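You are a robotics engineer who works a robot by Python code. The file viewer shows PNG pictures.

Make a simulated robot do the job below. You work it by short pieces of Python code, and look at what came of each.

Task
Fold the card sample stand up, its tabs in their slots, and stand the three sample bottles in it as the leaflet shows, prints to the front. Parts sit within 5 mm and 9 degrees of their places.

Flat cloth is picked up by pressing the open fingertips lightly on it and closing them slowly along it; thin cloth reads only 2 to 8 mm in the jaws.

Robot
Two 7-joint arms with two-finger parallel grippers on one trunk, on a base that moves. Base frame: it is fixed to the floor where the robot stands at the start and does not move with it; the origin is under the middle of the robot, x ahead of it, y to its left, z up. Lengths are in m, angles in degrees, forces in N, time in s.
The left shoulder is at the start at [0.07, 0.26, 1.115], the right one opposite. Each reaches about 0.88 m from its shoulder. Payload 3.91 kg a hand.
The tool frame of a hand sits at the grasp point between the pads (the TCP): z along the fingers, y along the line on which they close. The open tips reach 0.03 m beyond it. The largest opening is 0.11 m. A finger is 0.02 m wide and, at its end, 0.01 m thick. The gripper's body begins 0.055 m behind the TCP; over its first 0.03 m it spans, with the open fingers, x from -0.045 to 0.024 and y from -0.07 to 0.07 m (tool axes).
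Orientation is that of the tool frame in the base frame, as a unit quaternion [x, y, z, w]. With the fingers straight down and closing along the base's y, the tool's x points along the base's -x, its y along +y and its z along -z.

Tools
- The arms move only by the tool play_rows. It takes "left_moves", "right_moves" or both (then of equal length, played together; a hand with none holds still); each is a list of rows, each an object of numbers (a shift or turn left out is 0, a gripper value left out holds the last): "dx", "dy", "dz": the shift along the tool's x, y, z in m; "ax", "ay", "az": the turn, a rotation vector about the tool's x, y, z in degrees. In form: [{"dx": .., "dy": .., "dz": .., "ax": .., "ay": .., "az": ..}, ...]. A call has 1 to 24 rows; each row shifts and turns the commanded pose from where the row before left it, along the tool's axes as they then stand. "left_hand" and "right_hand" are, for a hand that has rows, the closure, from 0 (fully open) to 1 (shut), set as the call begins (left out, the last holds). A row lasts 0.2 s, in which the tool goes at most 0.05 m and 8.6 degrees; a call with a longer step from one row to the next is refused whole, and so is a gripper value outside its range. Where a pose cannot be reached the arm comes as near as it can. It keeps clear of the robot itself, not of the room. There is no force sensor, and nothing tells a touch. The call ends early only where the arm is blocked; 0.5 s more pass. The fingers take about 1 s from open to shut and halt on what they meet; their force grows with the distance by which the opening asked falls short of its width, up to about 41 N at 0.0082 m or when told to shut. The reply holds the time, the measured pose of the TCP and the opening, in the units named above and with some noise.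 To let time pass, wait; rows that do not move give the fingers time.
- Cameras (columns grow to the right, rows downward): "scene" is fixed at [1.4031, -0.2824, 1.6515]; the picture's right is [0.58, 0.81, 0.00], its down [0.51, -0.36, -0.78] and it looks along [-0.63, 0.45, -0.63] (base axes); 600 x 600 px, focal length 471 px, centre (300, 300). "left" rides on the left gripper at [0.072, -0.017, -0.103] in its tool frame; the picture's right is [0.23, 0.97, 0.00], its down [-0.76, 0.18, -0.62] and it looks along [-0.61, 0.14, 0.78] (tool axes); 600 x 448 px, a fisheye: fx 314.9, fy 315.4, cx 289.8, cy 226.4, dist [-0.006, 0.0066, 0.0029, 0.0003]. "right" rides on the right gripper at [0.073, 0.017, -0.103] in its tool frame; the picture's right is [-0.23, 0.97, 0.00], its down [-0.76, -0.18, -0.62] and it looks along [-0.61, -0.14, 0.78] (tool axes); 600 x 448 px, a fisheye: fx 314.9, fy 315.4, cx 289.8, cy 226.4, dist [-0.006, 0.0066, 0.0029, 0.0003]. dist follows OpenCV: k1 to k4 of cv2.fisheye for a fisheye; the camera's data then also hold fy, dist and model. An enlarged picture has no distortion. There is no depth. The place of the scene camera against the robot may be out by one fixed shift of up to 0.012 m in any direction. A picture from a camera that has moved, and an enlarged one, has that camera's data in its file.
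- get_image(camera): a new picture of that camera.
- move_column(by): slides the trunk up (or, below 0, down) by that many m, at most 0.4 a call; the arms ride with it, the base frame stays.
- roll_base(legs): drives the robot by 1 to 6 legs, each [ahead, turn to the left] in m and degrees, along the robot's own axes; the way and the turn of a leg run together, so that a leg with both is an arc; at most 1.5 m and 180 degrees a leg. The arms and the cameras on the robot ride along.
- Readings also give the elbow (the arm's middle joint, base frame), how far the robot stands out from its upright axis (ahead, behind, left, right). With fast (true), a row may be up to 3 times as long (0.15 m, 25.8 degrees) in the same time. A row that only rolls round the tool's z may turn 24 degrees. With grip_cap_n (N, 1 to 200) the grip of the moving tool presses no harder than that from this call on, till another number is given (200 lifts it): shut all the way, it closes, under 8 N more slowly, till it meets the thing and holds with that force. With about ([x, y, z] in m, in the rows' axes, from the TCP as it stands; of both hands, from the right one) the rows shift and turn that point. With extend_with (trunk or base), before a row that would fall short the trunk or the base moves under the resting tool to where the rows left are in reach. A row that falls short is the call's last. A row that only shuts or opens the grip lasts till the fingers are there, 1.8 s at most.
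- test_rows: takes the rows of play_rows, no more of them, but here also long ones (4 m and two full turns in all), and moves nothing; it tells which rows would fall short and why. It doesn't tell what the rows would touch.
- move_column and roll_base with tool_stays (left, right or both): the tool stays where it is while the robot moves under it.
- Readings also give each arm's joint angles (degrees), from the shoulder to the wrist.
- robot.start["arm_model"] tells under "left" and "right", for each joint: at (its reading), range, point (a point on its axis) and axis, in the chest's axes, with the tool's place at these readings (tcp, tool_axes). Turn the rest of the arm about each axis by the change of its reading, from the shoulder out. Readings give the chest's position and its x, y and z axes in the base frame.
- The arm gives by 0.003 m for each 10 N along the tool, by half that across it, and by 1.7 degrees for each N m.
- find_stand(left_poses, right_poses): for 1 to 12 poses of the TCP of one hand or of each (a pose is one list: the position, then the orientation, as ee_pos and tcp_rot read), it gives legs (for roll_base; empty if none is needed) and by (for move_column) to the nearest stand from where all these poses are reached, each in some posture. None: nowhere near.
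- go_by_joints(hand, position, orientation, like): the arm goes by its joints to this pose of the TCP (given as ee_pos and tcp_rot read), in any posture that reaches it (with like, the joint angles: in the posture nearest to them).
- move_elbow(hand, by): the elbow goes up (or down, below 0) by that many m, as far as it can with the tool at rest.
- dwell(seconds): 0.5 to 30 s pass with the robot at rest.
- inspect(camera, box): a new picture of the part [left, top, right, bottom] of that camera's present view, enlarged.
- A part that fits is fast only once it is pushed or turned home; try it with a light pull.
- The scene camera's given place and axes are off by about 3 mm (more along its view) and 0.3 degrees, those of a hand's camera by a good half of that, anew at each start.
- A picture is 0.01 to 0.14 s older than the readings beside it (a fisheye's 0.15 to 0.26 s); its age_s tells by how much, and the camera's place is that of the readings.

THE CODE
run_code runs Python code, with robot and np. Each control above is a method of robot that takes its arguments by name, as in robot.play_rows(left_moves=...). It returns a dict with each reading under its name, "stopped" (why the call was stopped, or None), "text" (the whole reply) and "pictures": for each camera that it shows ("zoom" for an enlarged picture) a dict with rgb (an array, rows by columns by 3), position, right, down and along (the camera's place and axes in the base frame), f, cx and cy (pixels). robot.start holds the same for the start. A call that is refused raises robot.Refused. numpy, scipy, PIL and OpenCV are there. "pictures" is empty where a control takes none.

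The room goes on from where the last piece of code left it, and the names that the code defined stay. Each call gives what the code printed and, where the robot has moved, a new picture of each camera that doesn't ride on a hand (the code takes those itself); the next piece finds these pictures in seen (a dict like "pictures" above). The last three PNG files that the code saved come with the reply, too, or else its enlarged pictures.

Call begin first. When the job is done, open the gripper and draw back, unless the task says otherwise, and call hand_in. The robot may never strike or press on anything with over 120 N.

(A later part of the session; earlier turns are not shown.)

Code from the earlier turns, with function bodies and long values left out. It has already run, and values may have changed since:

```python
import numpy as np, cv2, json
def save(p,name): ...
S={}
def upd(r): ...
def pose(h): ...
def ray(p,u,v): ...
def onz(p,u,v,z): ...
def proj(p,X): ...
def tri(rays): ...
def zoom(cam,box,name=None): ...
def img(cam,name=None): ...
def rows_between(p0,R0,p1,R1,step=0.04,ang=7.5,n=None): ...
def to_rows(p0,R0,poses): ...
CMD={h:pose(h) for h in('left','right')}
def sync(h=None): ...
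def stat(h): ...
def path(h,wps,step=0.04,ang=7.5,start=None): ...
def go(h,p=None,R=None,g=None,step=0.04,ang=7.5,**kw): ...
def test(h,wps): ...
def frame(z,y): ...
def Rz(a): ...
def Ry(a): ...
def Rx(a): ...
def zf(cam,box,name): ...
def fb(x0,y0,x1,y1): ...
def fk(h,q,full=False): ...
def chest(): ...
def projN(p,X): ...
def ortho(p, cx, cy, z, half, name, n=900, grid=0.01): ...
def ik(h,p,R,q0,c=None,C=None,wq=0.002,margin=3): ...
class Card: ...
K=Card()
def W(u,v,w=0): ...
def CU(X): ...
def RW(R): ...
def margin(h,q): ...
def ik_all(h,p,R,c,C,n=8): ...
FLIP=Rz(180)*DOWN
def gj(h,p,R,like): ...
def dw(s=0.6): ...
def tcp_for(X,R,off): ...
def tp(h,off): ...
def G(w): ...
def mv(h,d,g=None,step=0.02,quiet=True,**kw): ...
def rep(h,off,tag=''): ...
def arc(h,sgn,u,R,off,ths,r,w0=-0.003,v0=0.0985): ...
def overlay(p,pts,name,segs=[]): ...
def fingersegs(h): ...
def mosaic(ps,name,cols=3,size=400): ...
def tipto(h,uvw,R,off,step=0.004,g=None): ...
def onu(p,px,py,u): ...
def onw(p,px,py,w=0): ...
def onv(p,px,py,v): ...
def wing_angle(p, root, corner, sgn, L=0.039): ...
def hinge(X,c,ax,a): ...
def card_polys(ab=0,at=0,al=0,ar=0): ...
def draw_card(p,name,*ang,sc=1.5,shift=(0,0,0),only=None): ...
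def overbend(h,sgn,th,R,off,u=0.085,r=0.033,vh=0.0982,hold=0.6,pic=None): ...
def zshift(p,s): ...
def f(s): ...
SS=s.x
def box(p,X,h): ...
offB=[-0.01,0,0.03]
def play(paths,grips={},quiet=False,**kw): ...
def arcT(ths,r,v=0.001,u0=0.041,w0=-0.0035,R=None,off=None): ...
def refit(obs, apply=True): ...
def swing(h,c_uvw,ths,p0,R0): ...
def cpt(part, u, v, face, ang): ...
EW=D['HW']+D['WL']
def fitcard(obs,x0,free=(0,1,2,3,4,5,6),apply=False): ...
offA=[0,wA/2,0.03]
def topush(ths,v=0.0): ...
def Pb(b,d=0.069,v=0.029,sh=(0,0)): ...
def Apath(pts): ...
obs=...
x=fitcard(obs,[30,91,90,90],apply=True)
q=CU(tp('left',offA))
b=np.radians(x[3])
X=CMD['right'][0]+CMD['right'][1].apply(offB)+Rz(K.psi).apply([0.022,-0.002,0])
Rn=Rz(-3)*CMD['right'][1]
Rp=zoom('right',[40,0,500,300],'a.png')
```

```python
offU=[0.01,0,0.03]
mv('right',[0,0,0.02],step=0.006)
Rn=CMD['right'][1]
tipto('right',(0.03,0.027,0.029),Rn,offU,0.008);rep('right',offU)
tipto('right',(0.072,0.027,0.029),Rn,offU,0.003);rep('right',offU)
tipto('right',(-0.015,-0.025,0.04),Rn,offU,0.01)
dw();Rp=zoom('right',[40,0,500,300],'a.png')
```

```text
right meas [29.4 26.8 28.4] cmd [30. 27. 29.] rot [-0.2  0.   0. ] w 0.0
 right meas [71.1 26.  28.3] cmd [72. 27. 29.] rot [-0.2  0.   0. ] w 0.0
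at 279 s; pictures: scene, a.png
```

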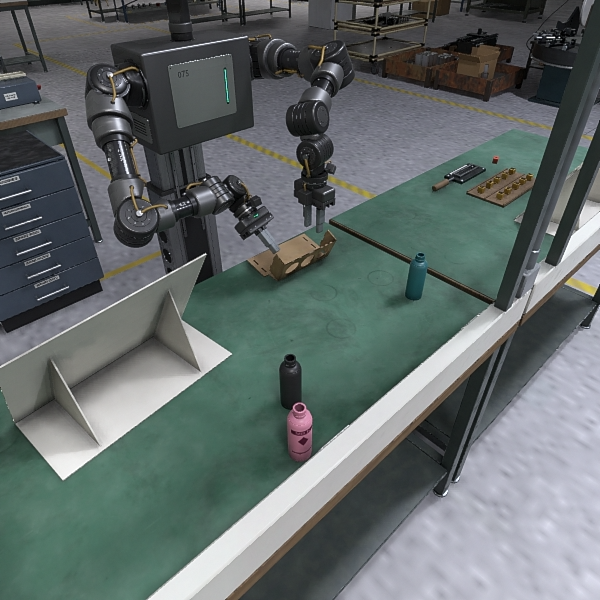

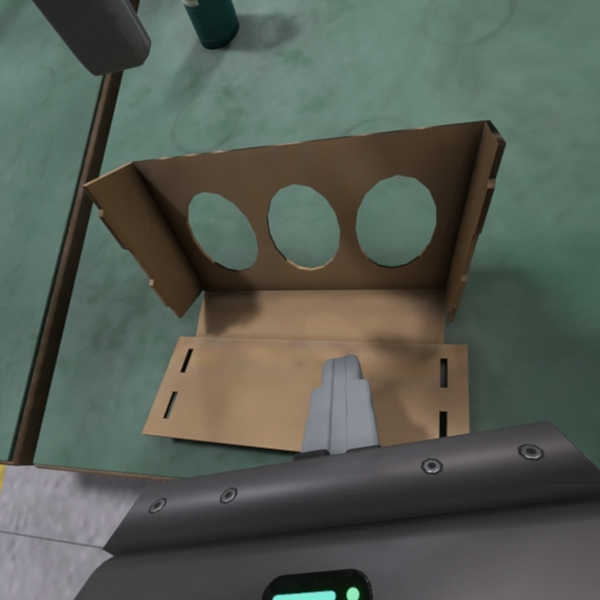

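```python
refit([(Rp,(180,337),(0,.113)),(Rp,(468,345),(0,-.113)),(Rp,(196,337),(0,.0978)),(Rp,(444,344),(0,-.0978))])
print(K.psi)
RB=RW(Rz(15)*Ry(-48)*FLIP)
go('right',tcp_for(W(-0.048,-0.012,0.02),RB,offB),RB,step=0.008,quiet=True)
tipto('right',(-0.048,-0.012,0.001),RB,offB,0.003)
tipto('right',(-0.048,-0.012,-0.009),RB,offB,0.002);rep('right',offB)
dw();Rp=zoom('right',[40,0,500,300],'a.png')
```

```text
shift mm [13.8942  4.7857] yaw -5.183329101895968 res [[0.3, 1.3], [0.0, -1.1], [-0.1, 1.1], [-0.2, -1.3]]
5.459163485064799
 right meas [-48.1 -10.6  -0.2] cmd [-48. -12.  -9.] rot [ 0.5 -1.   0.2] w 0.0
at 285 s; pictures: scene, a.png
```

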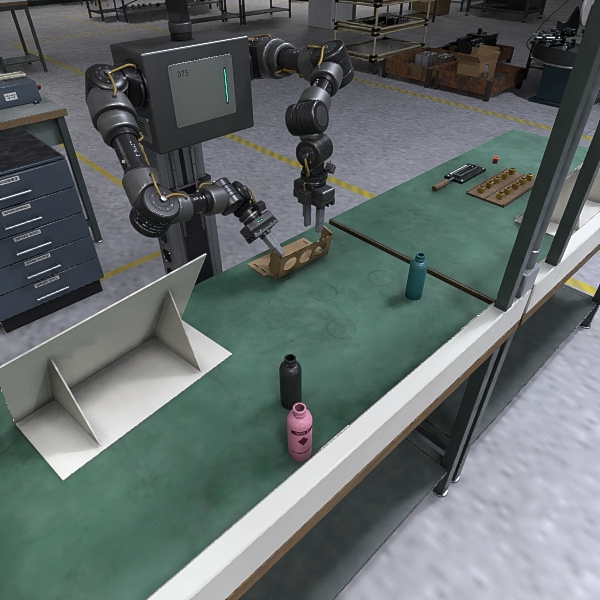

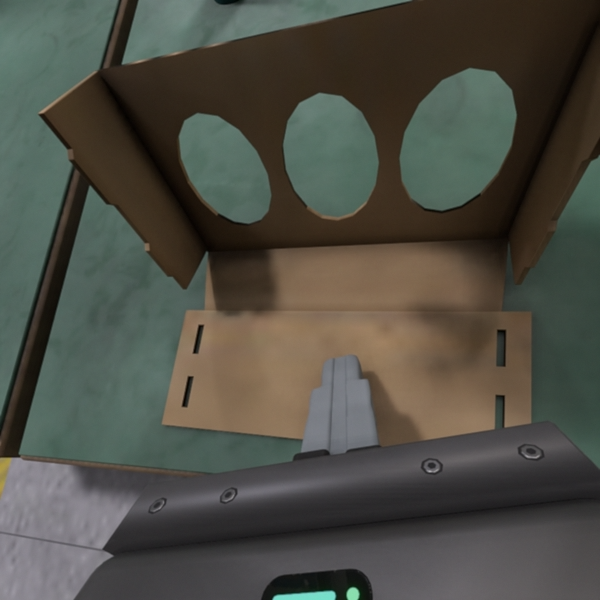

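```python
obs=[(Rp,(186,310),('b',0,.113,0)),(Rp,(162,424),('b',-.085,.113,0)),(Rp,(531,312),('b',0,-.113,0)),(Rp,(504,311),('b',0,-.0978,0)),(Rp,(205,310),('b',0,.0978,0)),(Rp,(208,251),('t',.044,.0963,0)),(Rp,(507,238),('t',.044,-.0963,0)),(Rp,(188,289),('l',.044,EW,0)),(Rp,(514,285),('r',.044,-EW,0)),(Rp,(101,71),('t',.123,.0963,0)),(Rp,(43,114),('l',.123,EW,0))]
x=fitcard(obs,[10,58,90,90],apply=True)
E=cpt('t',.123,0,1,x[3:]);print('edge',E*1000)
RA=RW(Rz(90)*FLIP);wA=0.026;offA=[0,wA/2,0.03]
sync('left')
go('left',tcp_for(W(E[0]+0.006,0.029,E[2]+0.02),RA,offA),RA,G(wA),step=0.01)
tipto('left',(E[0]+0.006,0.029,E[2]-0.013),RA,offA,0.006);rep('left',offA)
dw();zoom('scene',[240,205,350,315],'a.png')
```

```text
du dv dpsi back top left right [ 0.3 -0.  -0.1  8.8 66.5 88.2 90.6] res [[-0.2, -0.8], [-1.2, 0.4], [2.0, -1.3], [-0.7, -0.4], [-1.0, -0.7], [1.6, 0.0], [0.3, -0.3], [-1.1, 1.5], [-0.0, 1.6], [-1.1, 0.9], [0.5, -1.3]]
edge [63.5787  0.     82.8458]
left p [0.5101 0.4069 0.9856] err mm [ 0.657  -0.3139 -0.2458] rot err [ 0.  -0.3 -0.1] w 0.0265 j [96.9, -4.8, -116.7, 68.2, -66.8, 16.2, 72.0] t 286.6
 left meas [70.2 27.2 68.3] cmd [69.6 29.  69.8] rot [-0.  -0.3 -0.1] w 0.0265
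at 289 s; pictures: scene, a.png
```

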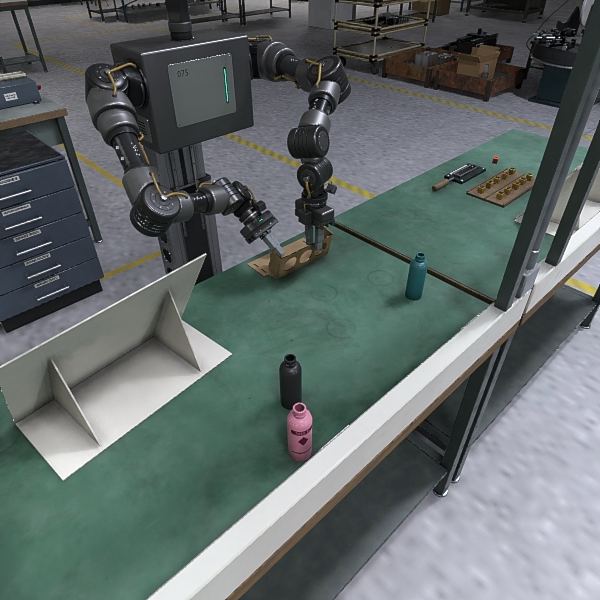

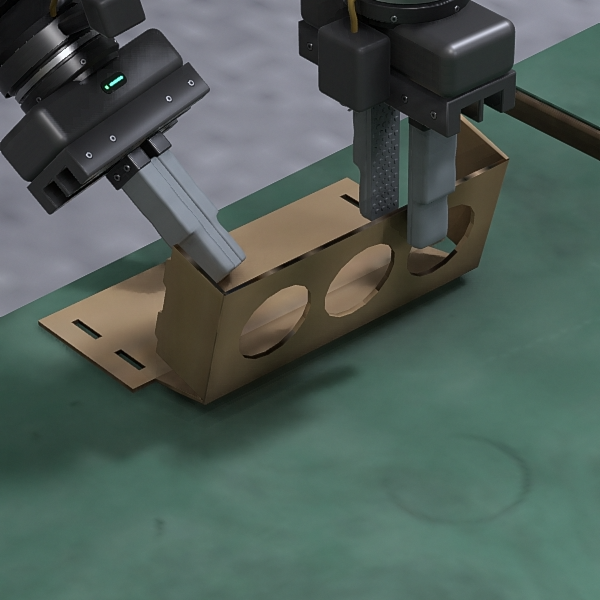

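```python
def seg(pts,st=0.003):
    out=[];a=CU(CMD['left'][0]+CMD['left'][1].apply(offA))
    for u,w in pts:
        b=np.array([u/1000,0.029,w/1000]);n=int(np.ceil(np.linalg.norm(b-a)/st))
        out+=[a+(b-a)*(i+1)/n for i in range(n)];a=b
    return Apath(out)
def slide(ref,cur):
    a=cv2.cvtColor(ref['rgb'],cv2.COLOR_RGB2GRAY).astype('f4');b=cv2.cvtColor(cur['rgb'],cv2.COLOR_RGB2GRAY).astype('f4')
    m=cv2.matchTemplate(b,a[200:400,200:400],cv2.TM_CCOEFF_NORMED);_,s,_,loc=cv2.minMaxLoc(m)
    return ((onw(cur,loc[0]+100,loc[1]+100)-onw(ref,300,300))*1000).round(1),round(s,2)
Rp=img('right');bx=box(Rp,W(-0.08,0.105,0),40);ref=zoom('right',bx)
ps=[]
for pts in [[(62,71),(50,76),(39,79.5)],[(25,82),(10,82.5)],[(-2,82),(-15,80)],[(-26,76),(-37,71)]]:
    play({'left':seg(pts)},quiet=True);dw(0.5);rep('left',offA)
    sl=slide(ref,zoom('right',bx));print('base slide',sl)
    ps.append(zoom('scene',[235,205,335,305]))
    if np.linalg.norm(sl[0])>4: break
mosaic(ps,'a.png',cols=2,size=500);Rp=img('right','b.png')
```

```text
left meas [39.5 29.2 80.1] cmd [39.  29.  79.5] rot [-0.  -0.3 -0.1] w 0.0268
base slide (array([0.1, 0. , 0. ]), 1.0)
 left meas [ 9.6 28.  84.2] cmd [10.  29.  82.5] rot [-0.1 -0.4 -0.1] w 0.0265
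base slide (array([ 0., -0.,  0.]), 0.99)
 left meas [-13.   29.6  81.1] cmd [-15.  29.  80.] rot [-0.  -0.5 -0.1] w 0.0266
base slide (array([ 0., -0.,  0.]), 0.96)
 left meas [-35.9  29.5  72.9] cmd [-37.  29.  71.] rot [ 0.1 -0.4 -0.1] w 0.0267
base slide (array([-0.1,  0.1,  0. ]), 0.99)
at 301 s; pictures: scene, a.png, b.png
```

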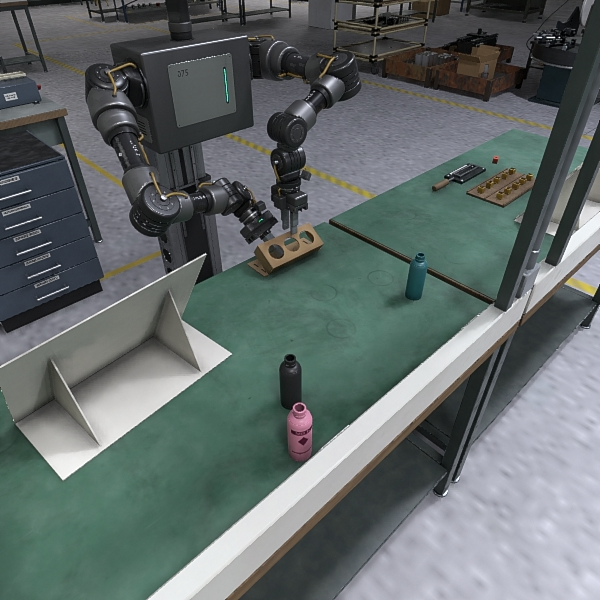

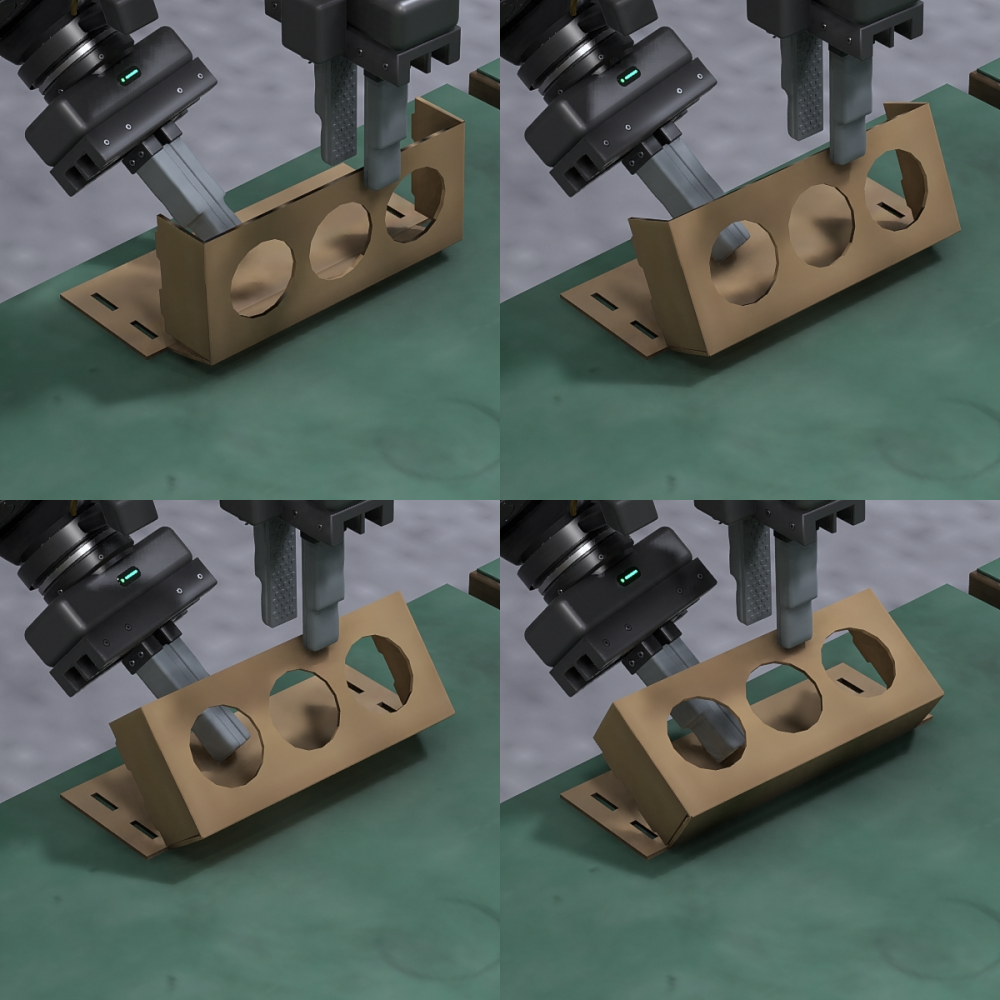

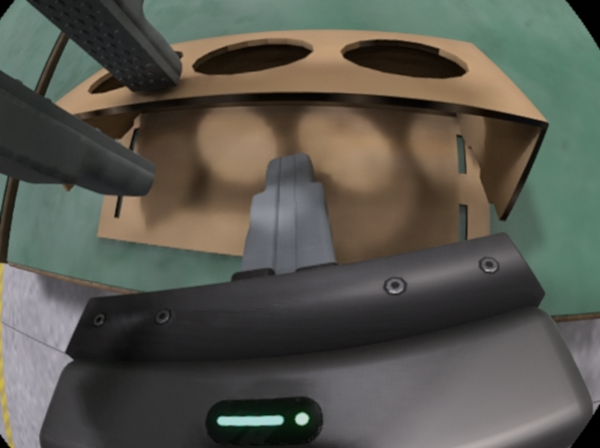

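```python
play({'left':seg([(-42,68),(-47,64.5)],0.002)},quiet=True);dw(0.5);rep('left',offA);print(slide(ref,zoom('right',bx)))
mv('right',[0,0,0.011],step=0.002);dw(0.5);rep('right',offB)
z1=zoom('scene',[235,205,335,305])
mv('right',[-0.06,-0.016,0.012],step=0.008);dw();rep('right',offB);rep('left',offA)
Zs=zshift(zoom('scene',[235,210,335,310],'a.png'),SS);Rp=zoom('right',[80,0,500,280],'b.png')
```

```text
left meas [-47.1  28.4  66.8] cmd [-47.   29.   64.5] rot [ 0.1 -0.2 -0. ] w 0.0263
(array([13.9, -4.5,  0. ]), 0.54)
 right meas [-48.8 -11.8   2.8] cmd [-48.3 -12.    2. ] rot [0.1 0.1 0.3] w 0.0
 right meas [-108.8  -28.5   14.8] cmd [-108.3  -28.    14. ] rot [-0.1  0.1  0.1] w 0.0
 left meas [-46.   28.2  65.1] cmd [-47.   29.   64.5] rot [-0.  -0.2 -0.3] w 0.0263
at 308 s; pictures: scene, a.png, b.png
```

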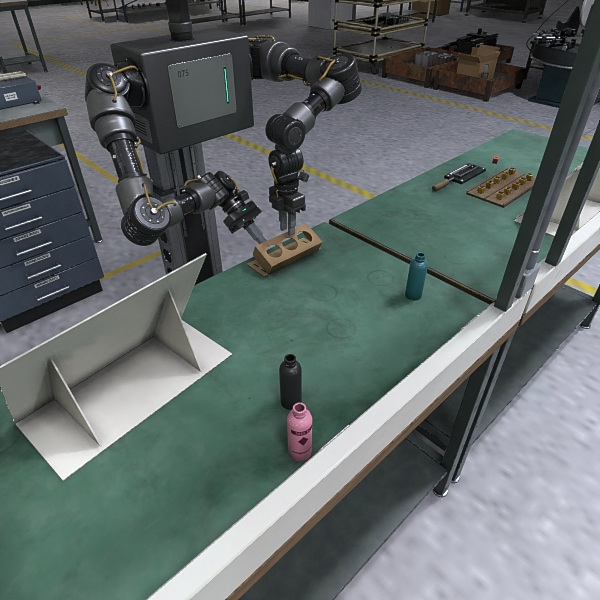

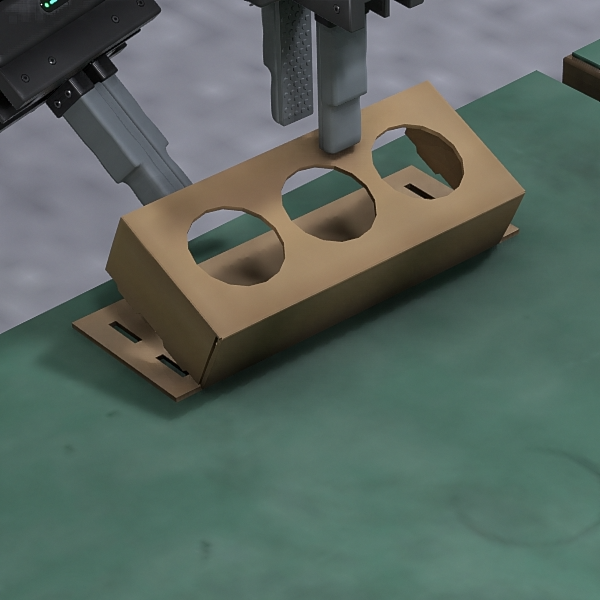

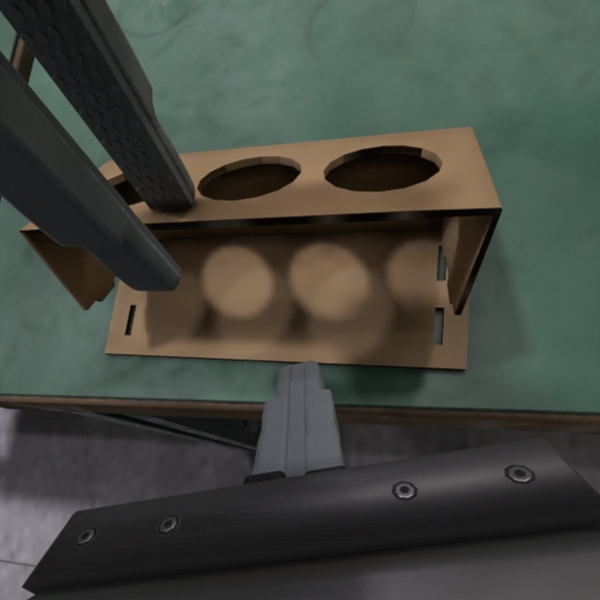

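```python
obs=[(Rp,(105,352),('b',-.085,.113,0)),(Rp,(466,368),('b',-.085,-.113,0)),(Rp,(472,126),('t',.042,-.0985,1)),(Rp,(502,208),('t',.123,-.0985,1)),(Rp,(20,230),('t',.123,.0985,1)),(Rp,(86,310),('l',.123,EW,0)),(Rp,(454,314),('r',.123,-EW,0)),(Rp,(435,308),('b',-.0511,-.0958,0)),(Rp,(434,344),('b',-.0732,-.0958,0)),(Rp,(137,305),('b',-.0511,.0958,0)),(Rp,(131,334),('b',-.0732,.0958,0))]
x=fitcard(obs,[66,91,90,90])
obs2=[(Zs,(121,216),('t',.123,-.0985,1)),(Zs,(221,339),('t',.042,-.0985,1)),(Zs,(429,81),('t',.123,.0985,1)),(Zs,(525,190),('t',.042,.0985,1)),(Zs,(105,268),('r',.123,-EW,1)),(Zs,(72,322),('b',-.085,-.113,0)),(Zs,(176,398),('b',0,-.113,0)),(Zs,(519,229),('b',0,.113,0))]
x2=fitcard(obs2,[66,91,90,90],free=(0,1,2,3,4,6))
q=CU(tp('left',offA))-[x[0]/1000,x[1]/1000,0];b=np.radians(x[3]);print('tip in back frame',(q[0]*np.cos(b)+(q[2]+.0015)*np.sin(b))*1000,(-q[0]*np.sin(b)+(q[2]+.0015)*np.cos(b))*1000)
img('left','a.png')
```

```text
du dv dpsi back top left right [ 2.  -0.5 -0.3 64.7 92.8 86.  89.6] res [[-1.6, -0.7], [1.1, -0.4], [1.1, -3.0], [-0.0, -0.2], [-0.2, -0.2], [0.0, -0.2], [-0.1, 1.4], [1.1, -0.0], [-0.0, 1.5], [-1.9, -0.3], [-2.0, 1.5]]
du dv dpsi back top left right [-0.4 -0.5  0.2 64.9 91.4 90.  90.1] res [[1.4, -0.6], [-0.1, -1.5], [-1.1, -0.2], [-0.6, 2.1], [0.2, 0.5], [0.2, 0.0], [0.5, -0.9], [-0.7, 1.4]]
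tip in back frame 39.747907483271696 71.81718524951536
at 308 s; pictures: a.png
```

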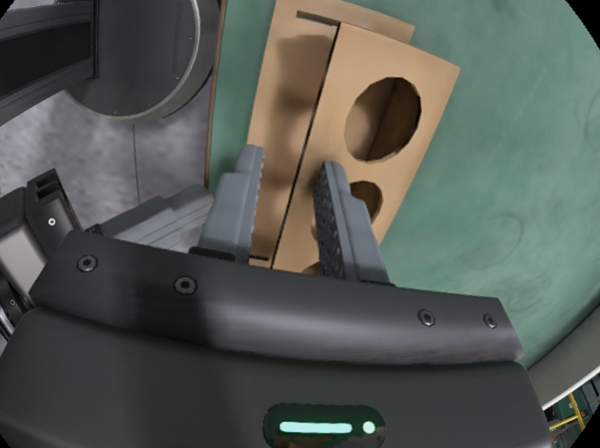

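```python
def Pq(b,a=39.7,d=71.8):
    c,s=np.cos(np.radians(b)),np.sin(np.radians(b));return (a*c-d*s+1.0,a*s+d*c-1.5-0.7)
play({'left':seg([Pq(b) for b in (68,71,74,77)],0.0015)},quiet=True);dw();rep('left',offA)
def views(prefix=''):
    Lp=img('left');Rp=img('right');Sp=zshift(img('scene'),SS)
    a=zoom('left',box(Lp,W(-0.04,0.098,0.005),55))
    b=zoom('right',box(Rp,W(-0.045,0.098,0.005),45));c=zoom('right',box(Rp,W(-0.045,-0.098,0.005),55))
    d=zoom('scene',box(Sp,W(-0.04,-0.098,0.012),20))
    mosaic([a,b,c,d],'a.png',cols=2,size=600);return a,b,c,d
V=views()
```

```text
left meas [-58.8  29.3  53.5] cmd [-60.   29.   52.6] rot [-0.  -0.2 -0.2] w 0.0262
at 312 s; pictures: scene, a.png
```

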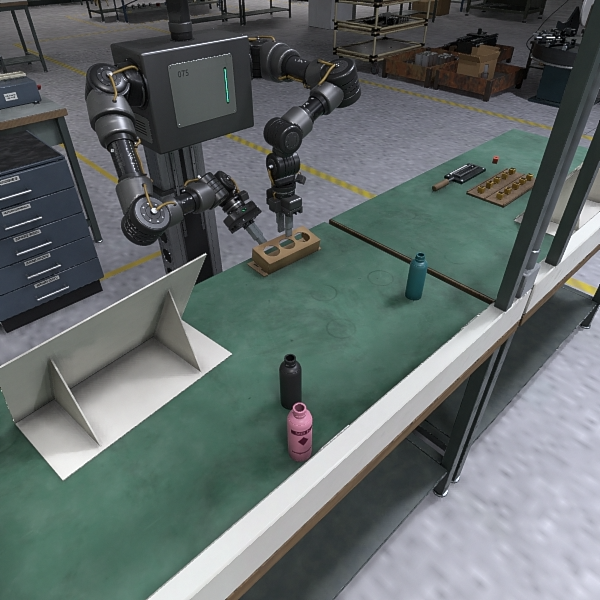

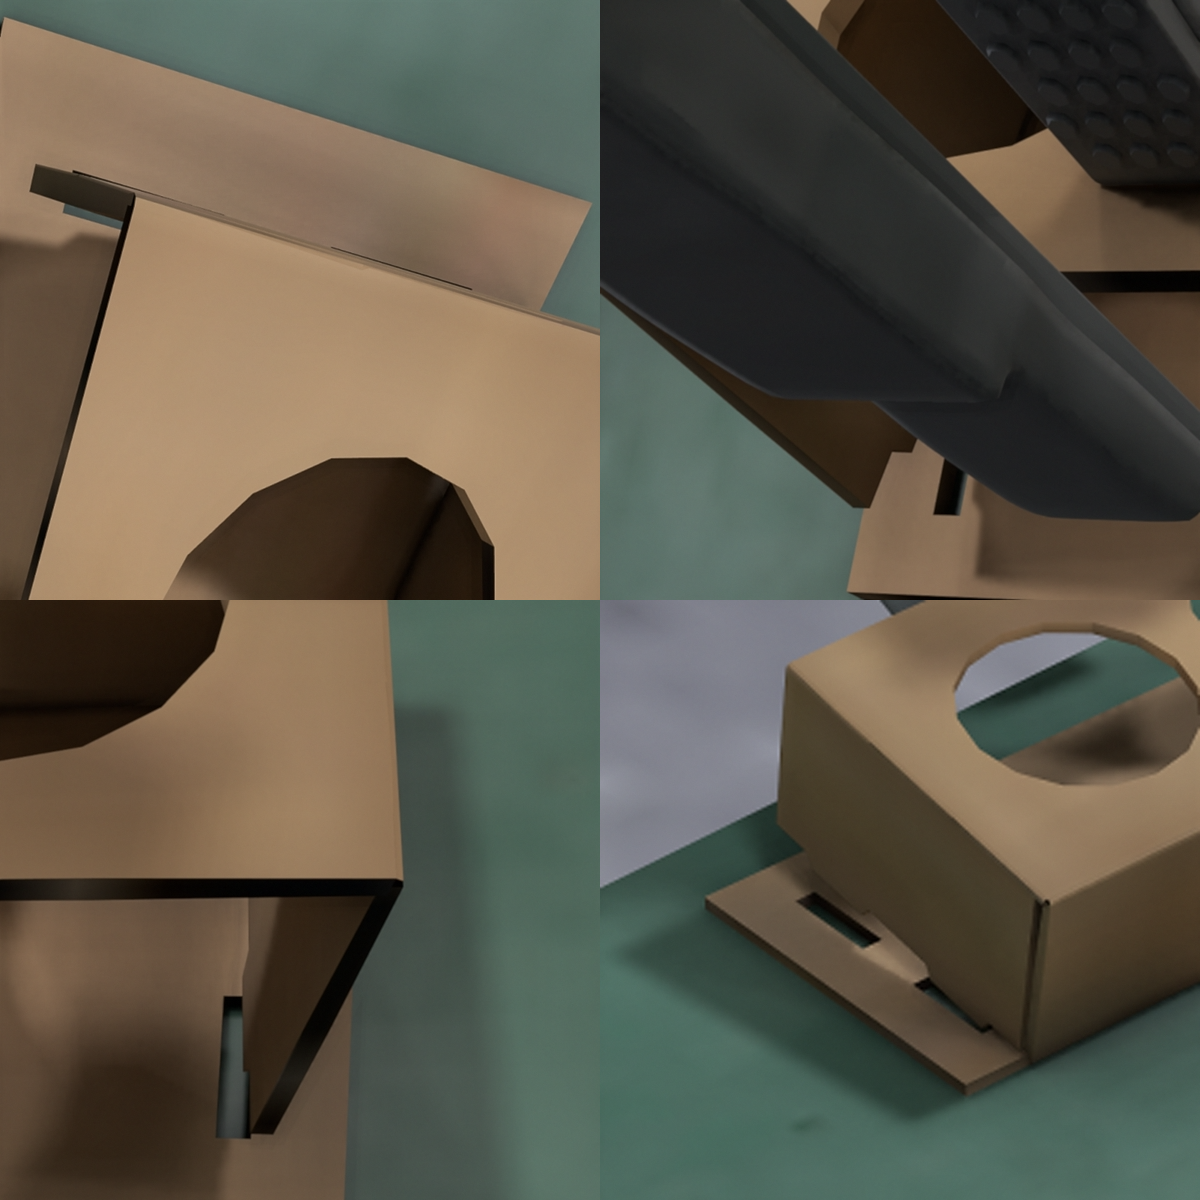

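```python
play({'left':seg([Pq(b) for b in (80,83,86)],0.001)},quiet=True);dw();rep('left',offA)
V=views()
```

```text
left meas [-65.   28.2  42.9] cmd [-67.9  29.   42.4] rot [-0.  -0.2 -0.2] w 0.0264
at 316 s; pictures: scene, a.png
```

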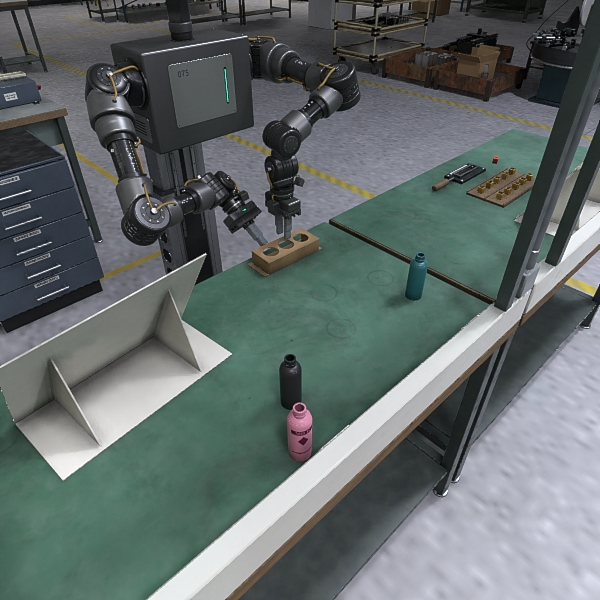

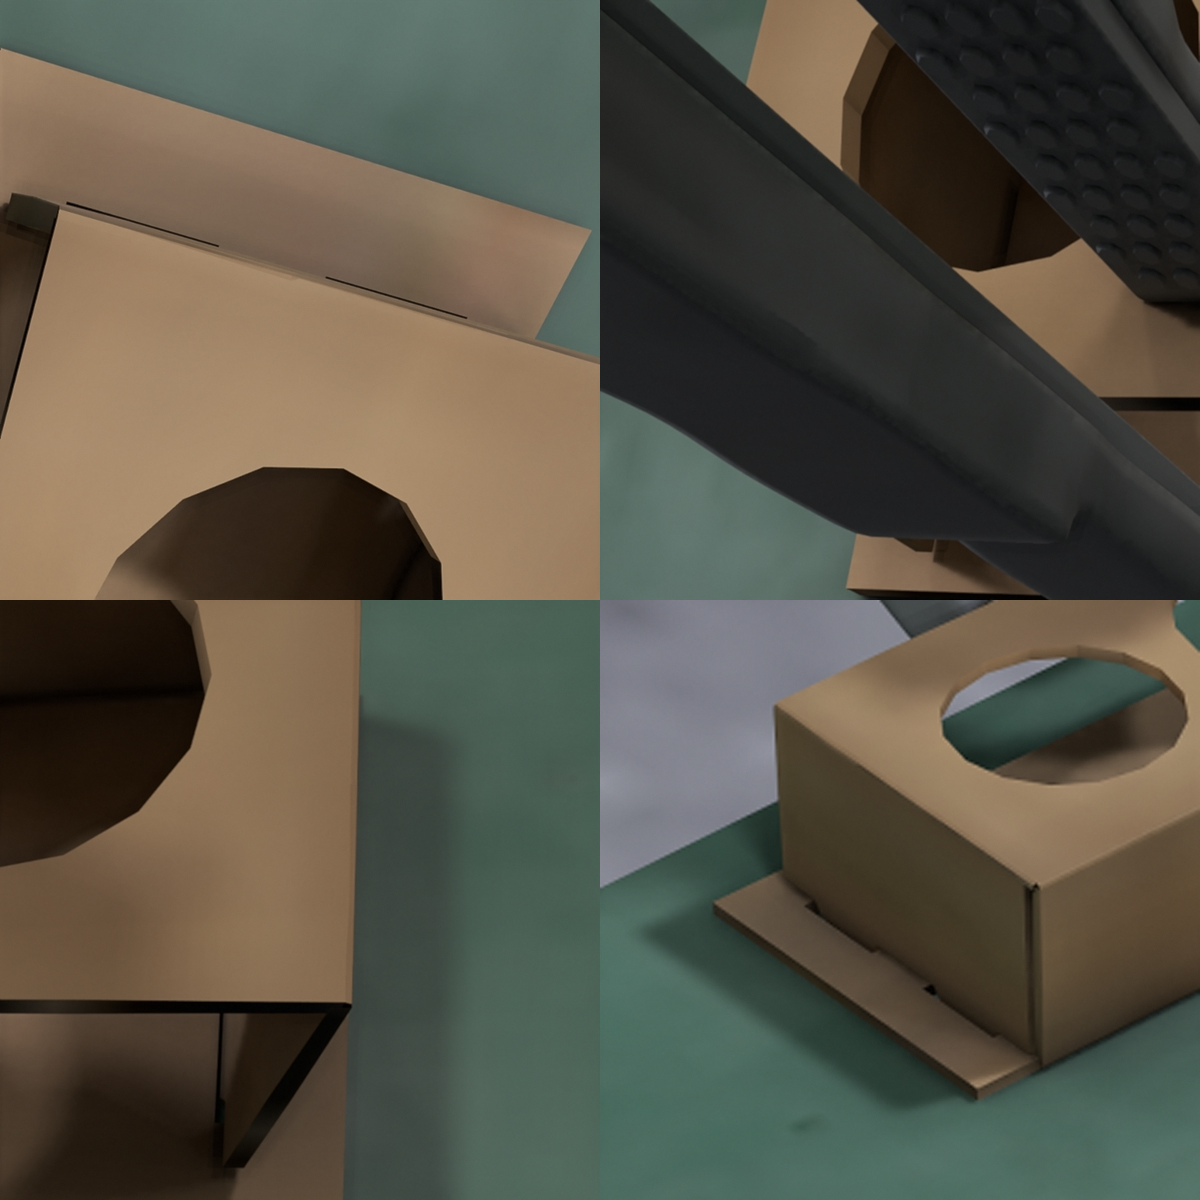

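```python
play({'left':seg([(-69.5,40),(-70.5,38)],0.001)},quiet=True);dw();rep('left',offA)
play({'left':seg([(-70.5,35.5)],0.001)},quiet=True);dw();rep('left',offA)
V=views()
```

```text
left meas [-66.5  28.6  40.6] cmd [-70.5  29.   38. ] rot [-0.1 -0.6 -0.3] w 0.0266
 left meas [-66.4  28.6  40.5] cmd [-70.5  29.   35.5] rot [-0.1 -0.9 -0.1] w 0.0264
at 319 s; pictures: scene, a.png
```

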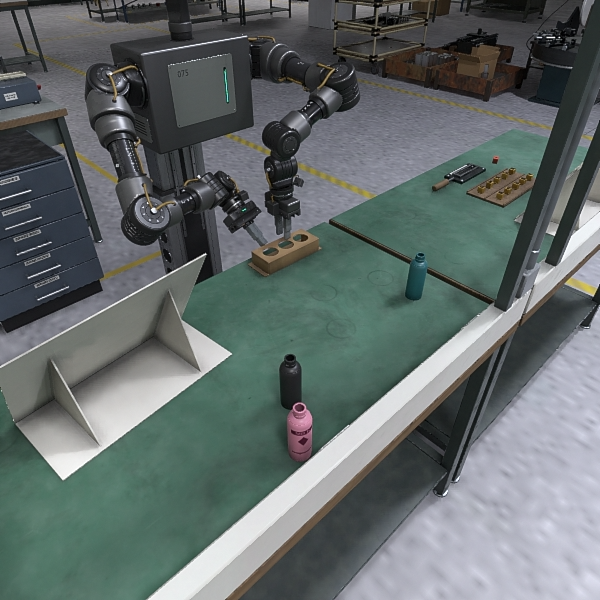

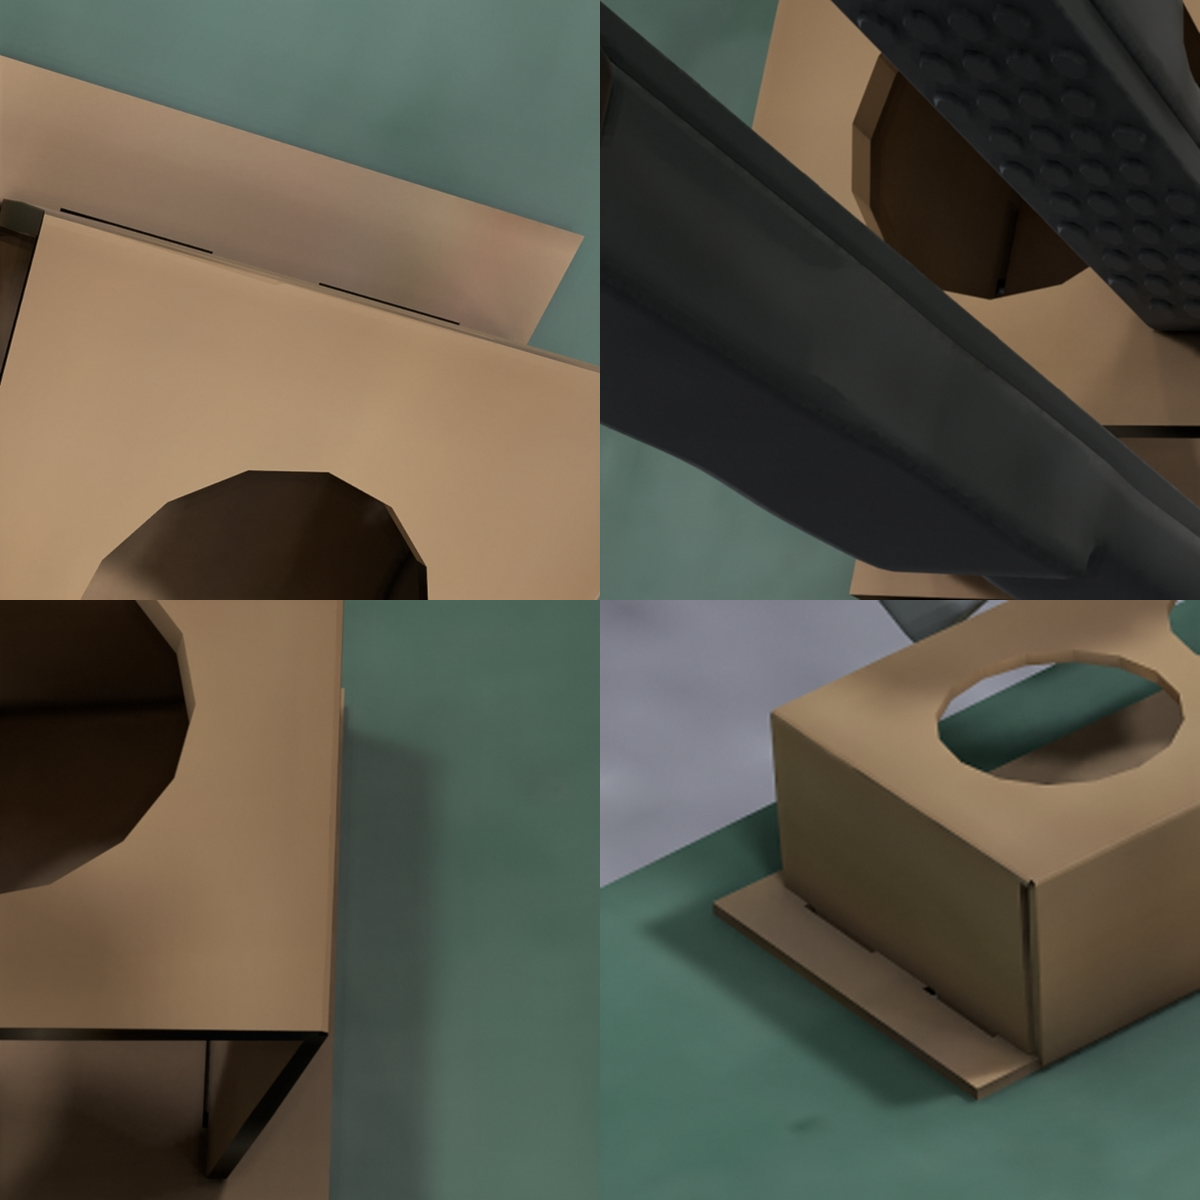

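```python
play({'left':seg([(-67,38),(-66.5,42),(-66,48)],0.001)},quiet=True);dw(1.0);rep('left',offA)
V=views()
```

```text
left meas [-65.6  29.1  48. ] cmd [-66.  29.  48.] rot [ 0.1 -0.1 -0.3] w 0.0263
at 324 s; pictures: scene, a.png
```

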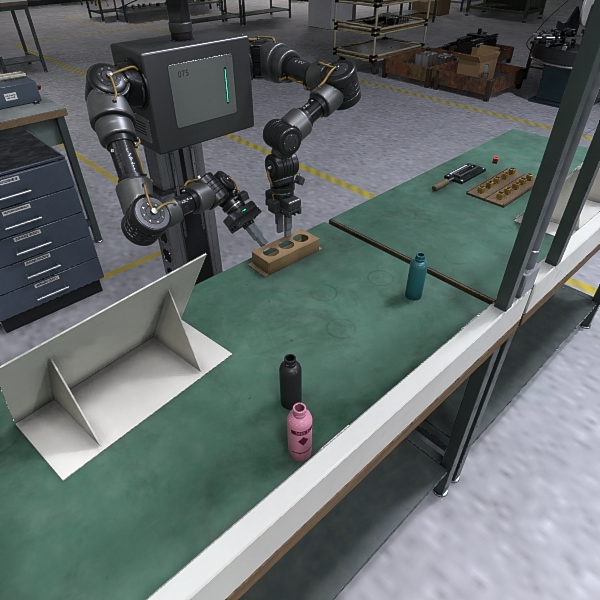

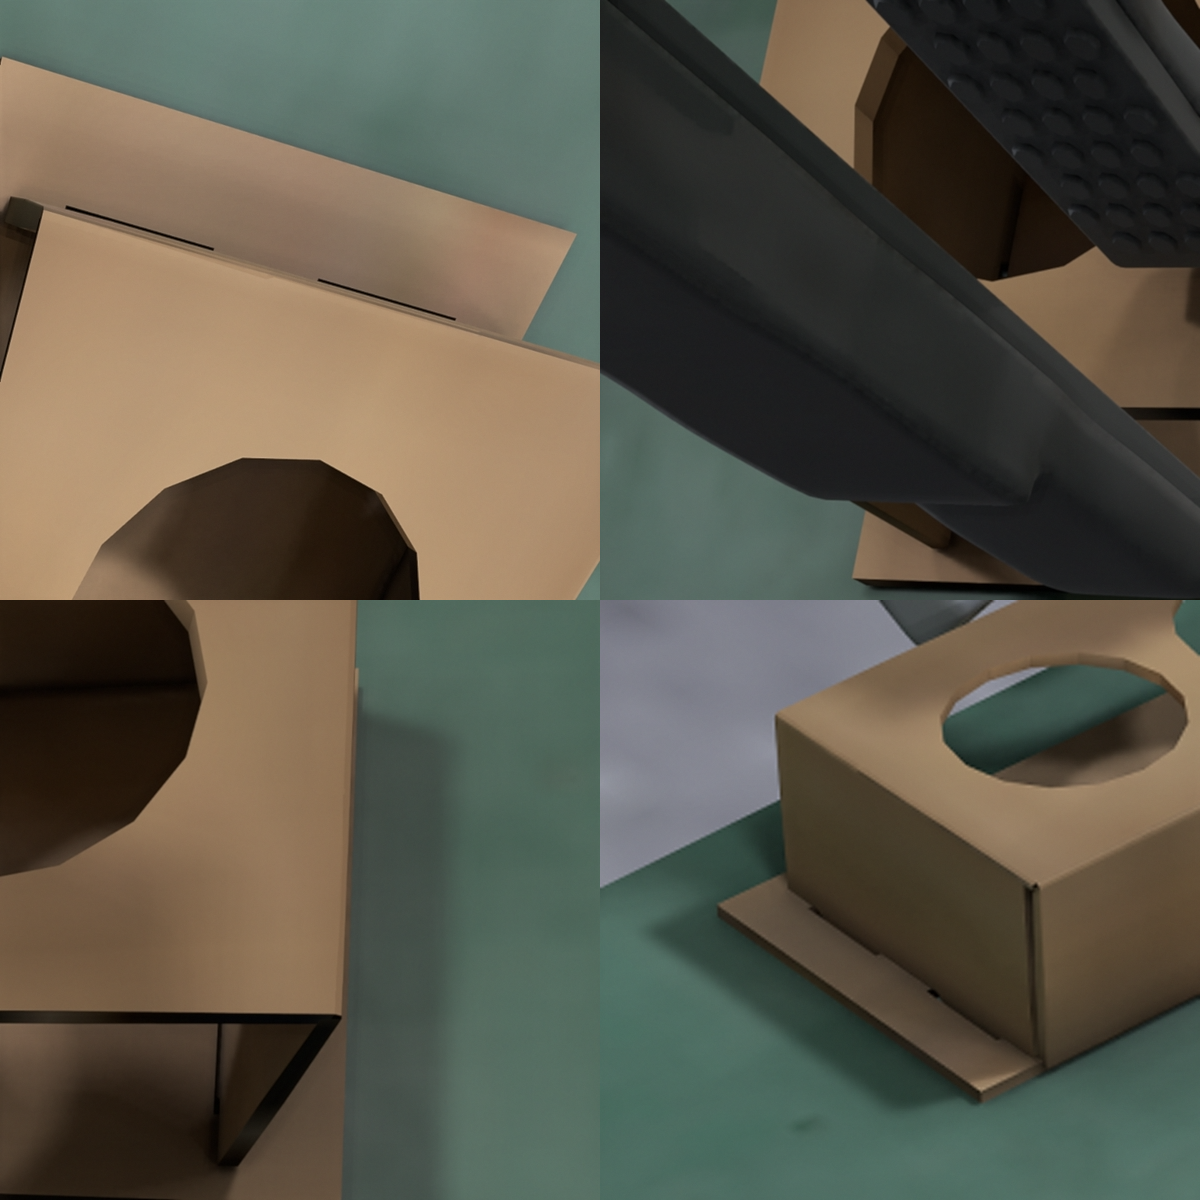

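```python
go('left',W(-0.04,0.16,0.16),None,step=0.02,quiet=True) if False else None
mv('left',[0,0,0.07],step=0.015)
mv('left',[0.0,0.10,0.0],step=0.02);dw()
Rp=zoom('right',[80,20,500,280],'b.png');Lp=img('left')
a=zoom('left',box(Lp,W(-0.04,0.098,0.015),60),'a.png');c=zoom('right',box(img('right'),W(-0.045,0.098,0.015),50),'c.png')
```

```text
at 328 s; pictures: scene, b.png, a.png, c.png
```

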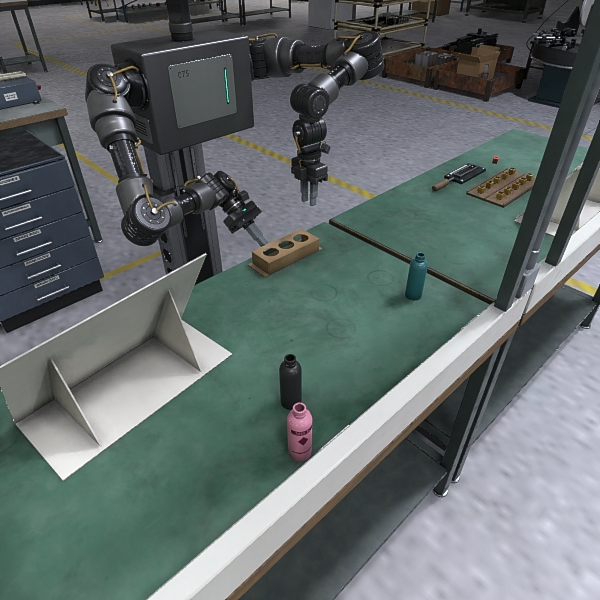

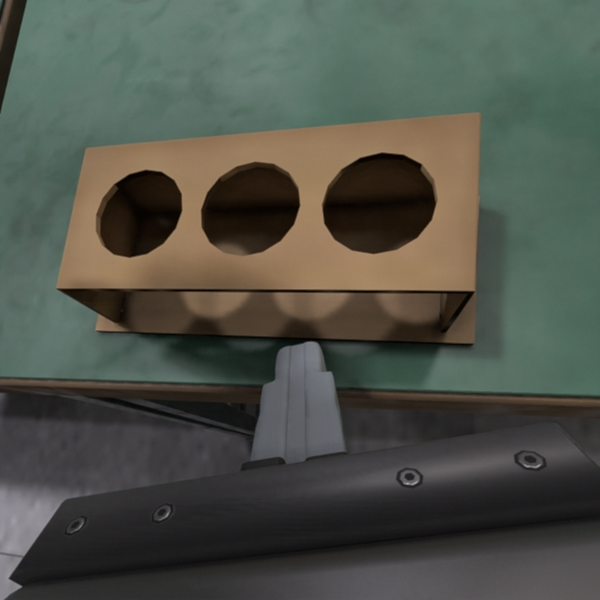

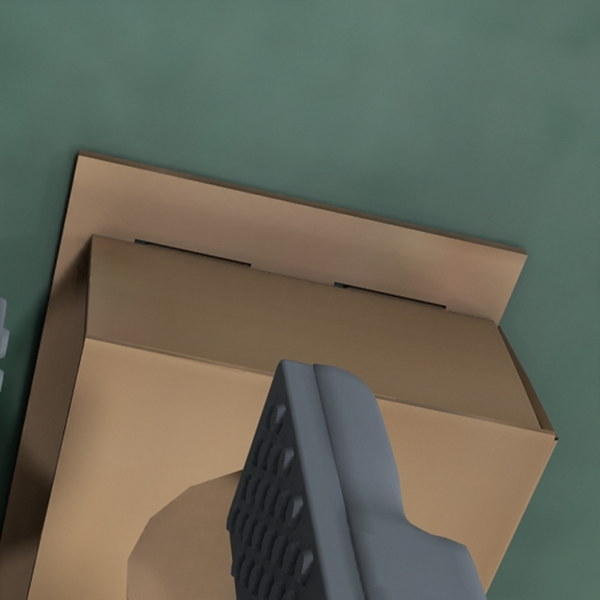

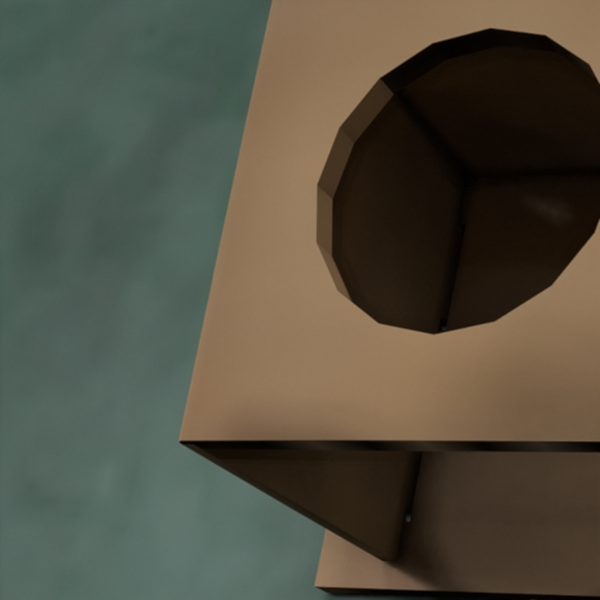

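```python
go('right',W(-0.16,-0.12,0.10),None,step=0.02,quiet=True);dw()
Rp=img('right','a.png')
zoom('scene',[265,340,345,470],'b.png')
zoom('scene',[380,240,450,310],'c.png')
print(S['stands out'],S['robot x, y, heading'],S['chest position'])
```

```text
[0.5, 0.284, 0.411, 0.5] [-0.0572, 0.313, 8.0] [-0.0568, 0.3126, 1.2974]
at 330 s; pictures: scene, a.png, b.png, c.png
```

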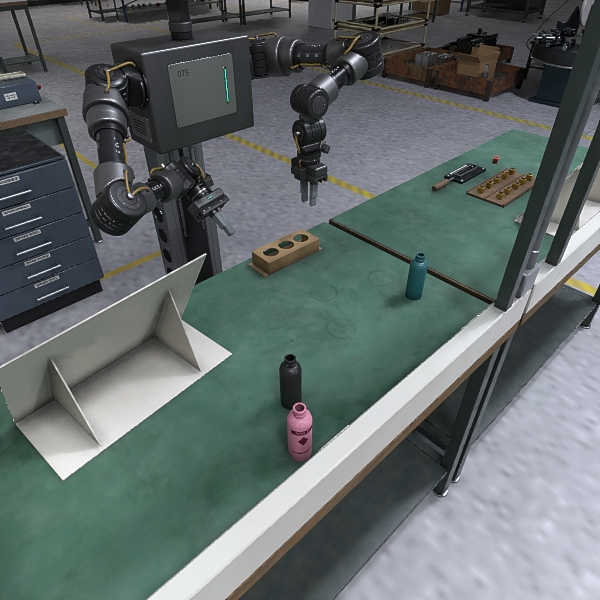

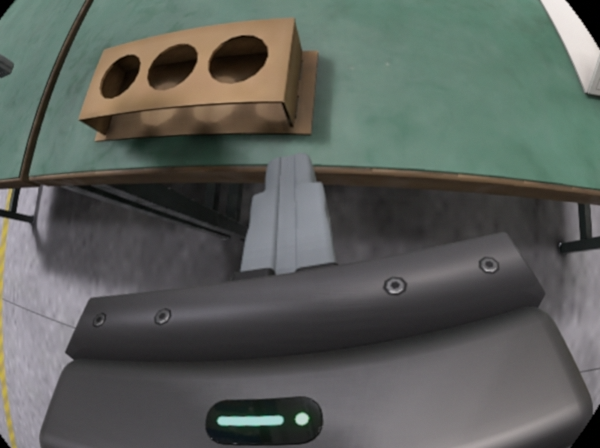

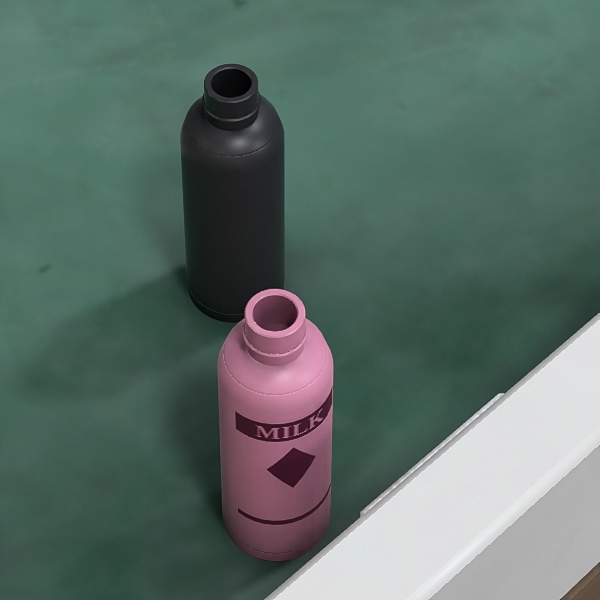

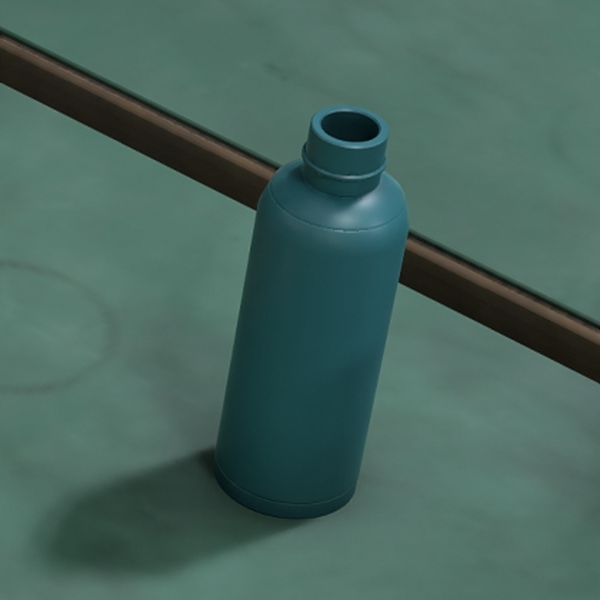

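```python
U1=zoom('right',[20,130,260,300],'a.png')
go('right',W(-0.19,-0.22,0.16),RW(Rz(30)*Ry(-45)*FLIP),G(0.11),step=0.02);dw(1.0)
U2=zoom('right',[60,40,420,300],'b.png')
P1=zshift(zoom('scene',[265,340,345,470]),SS);P2=zshift(zoom('scene',[380,240,450,310]),SS)
def bottle_from(p,top,bot):
    # top: centre of the mouth; bot: nearest point of the foot
    o,d=ray(p,*bot);X=o+d*(0.85-o[2])/d[2];h=d[:2]/np.linalg.norm(d[:2]);c=X[:2]+h*0.021
    o,d=ray(p,*top);t=((c-o[:2])@d[:2])/(d[:2]@d[:2]);Tp=o+d*t
    return c,Tp
print('black',bottle_from(P1,(231,81),(238,322)));print('pink',bottle_from(P1,(275,313),(277,561)));print('teal',bottle_from(P2,(350,126),(287,519)))
```

```text
right p [0.3091 0.2379 0.9511] err mm [ 21.7917 101.7179 -61.9   ] rot err [  1.4  -2.6 -14.7] w 0.11 j [61.8, 29.4, -116.7, 143.6, -14.0, -102.6, -62.1] t 331.2
!!! FELL SHORT right 121.0 15.0 [61.8, 29.4, -116.7, 143.6, -14.0, -102.6, -62.1]
Traceback (most recent call last):
  File "code84", line 3, in <module>
    go('right',W(-0.19,-0.22,0.16),RW(Rz(30)*Ry(-45)*FLIP),G(0.11),step=0.02);dw(1.0)
    ~~^^^^^^^^^^^^^^^^^^^^^^^^^^^^^^^^^^^^^^^^^^^^^^^^^^^^^^^^^^^^^^^^^^^^^^^
  File "code4", line 44, in go
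    return play({h:path(h,[(p,R)],step,ang)},{h:g},**kw)
  File "code53", line 8, in play
    print('!!! FELL SHORT',h,round(e*1000,1),round(a,1),S[h+'_joint angles']);sync(h);raise RuntimeError('short')
                                                                                      ^^^^^^^^^^^^^^^^^^^^^^^^^^^
RuntimeError: short
at 331 s; pictures: scene, a.png
```

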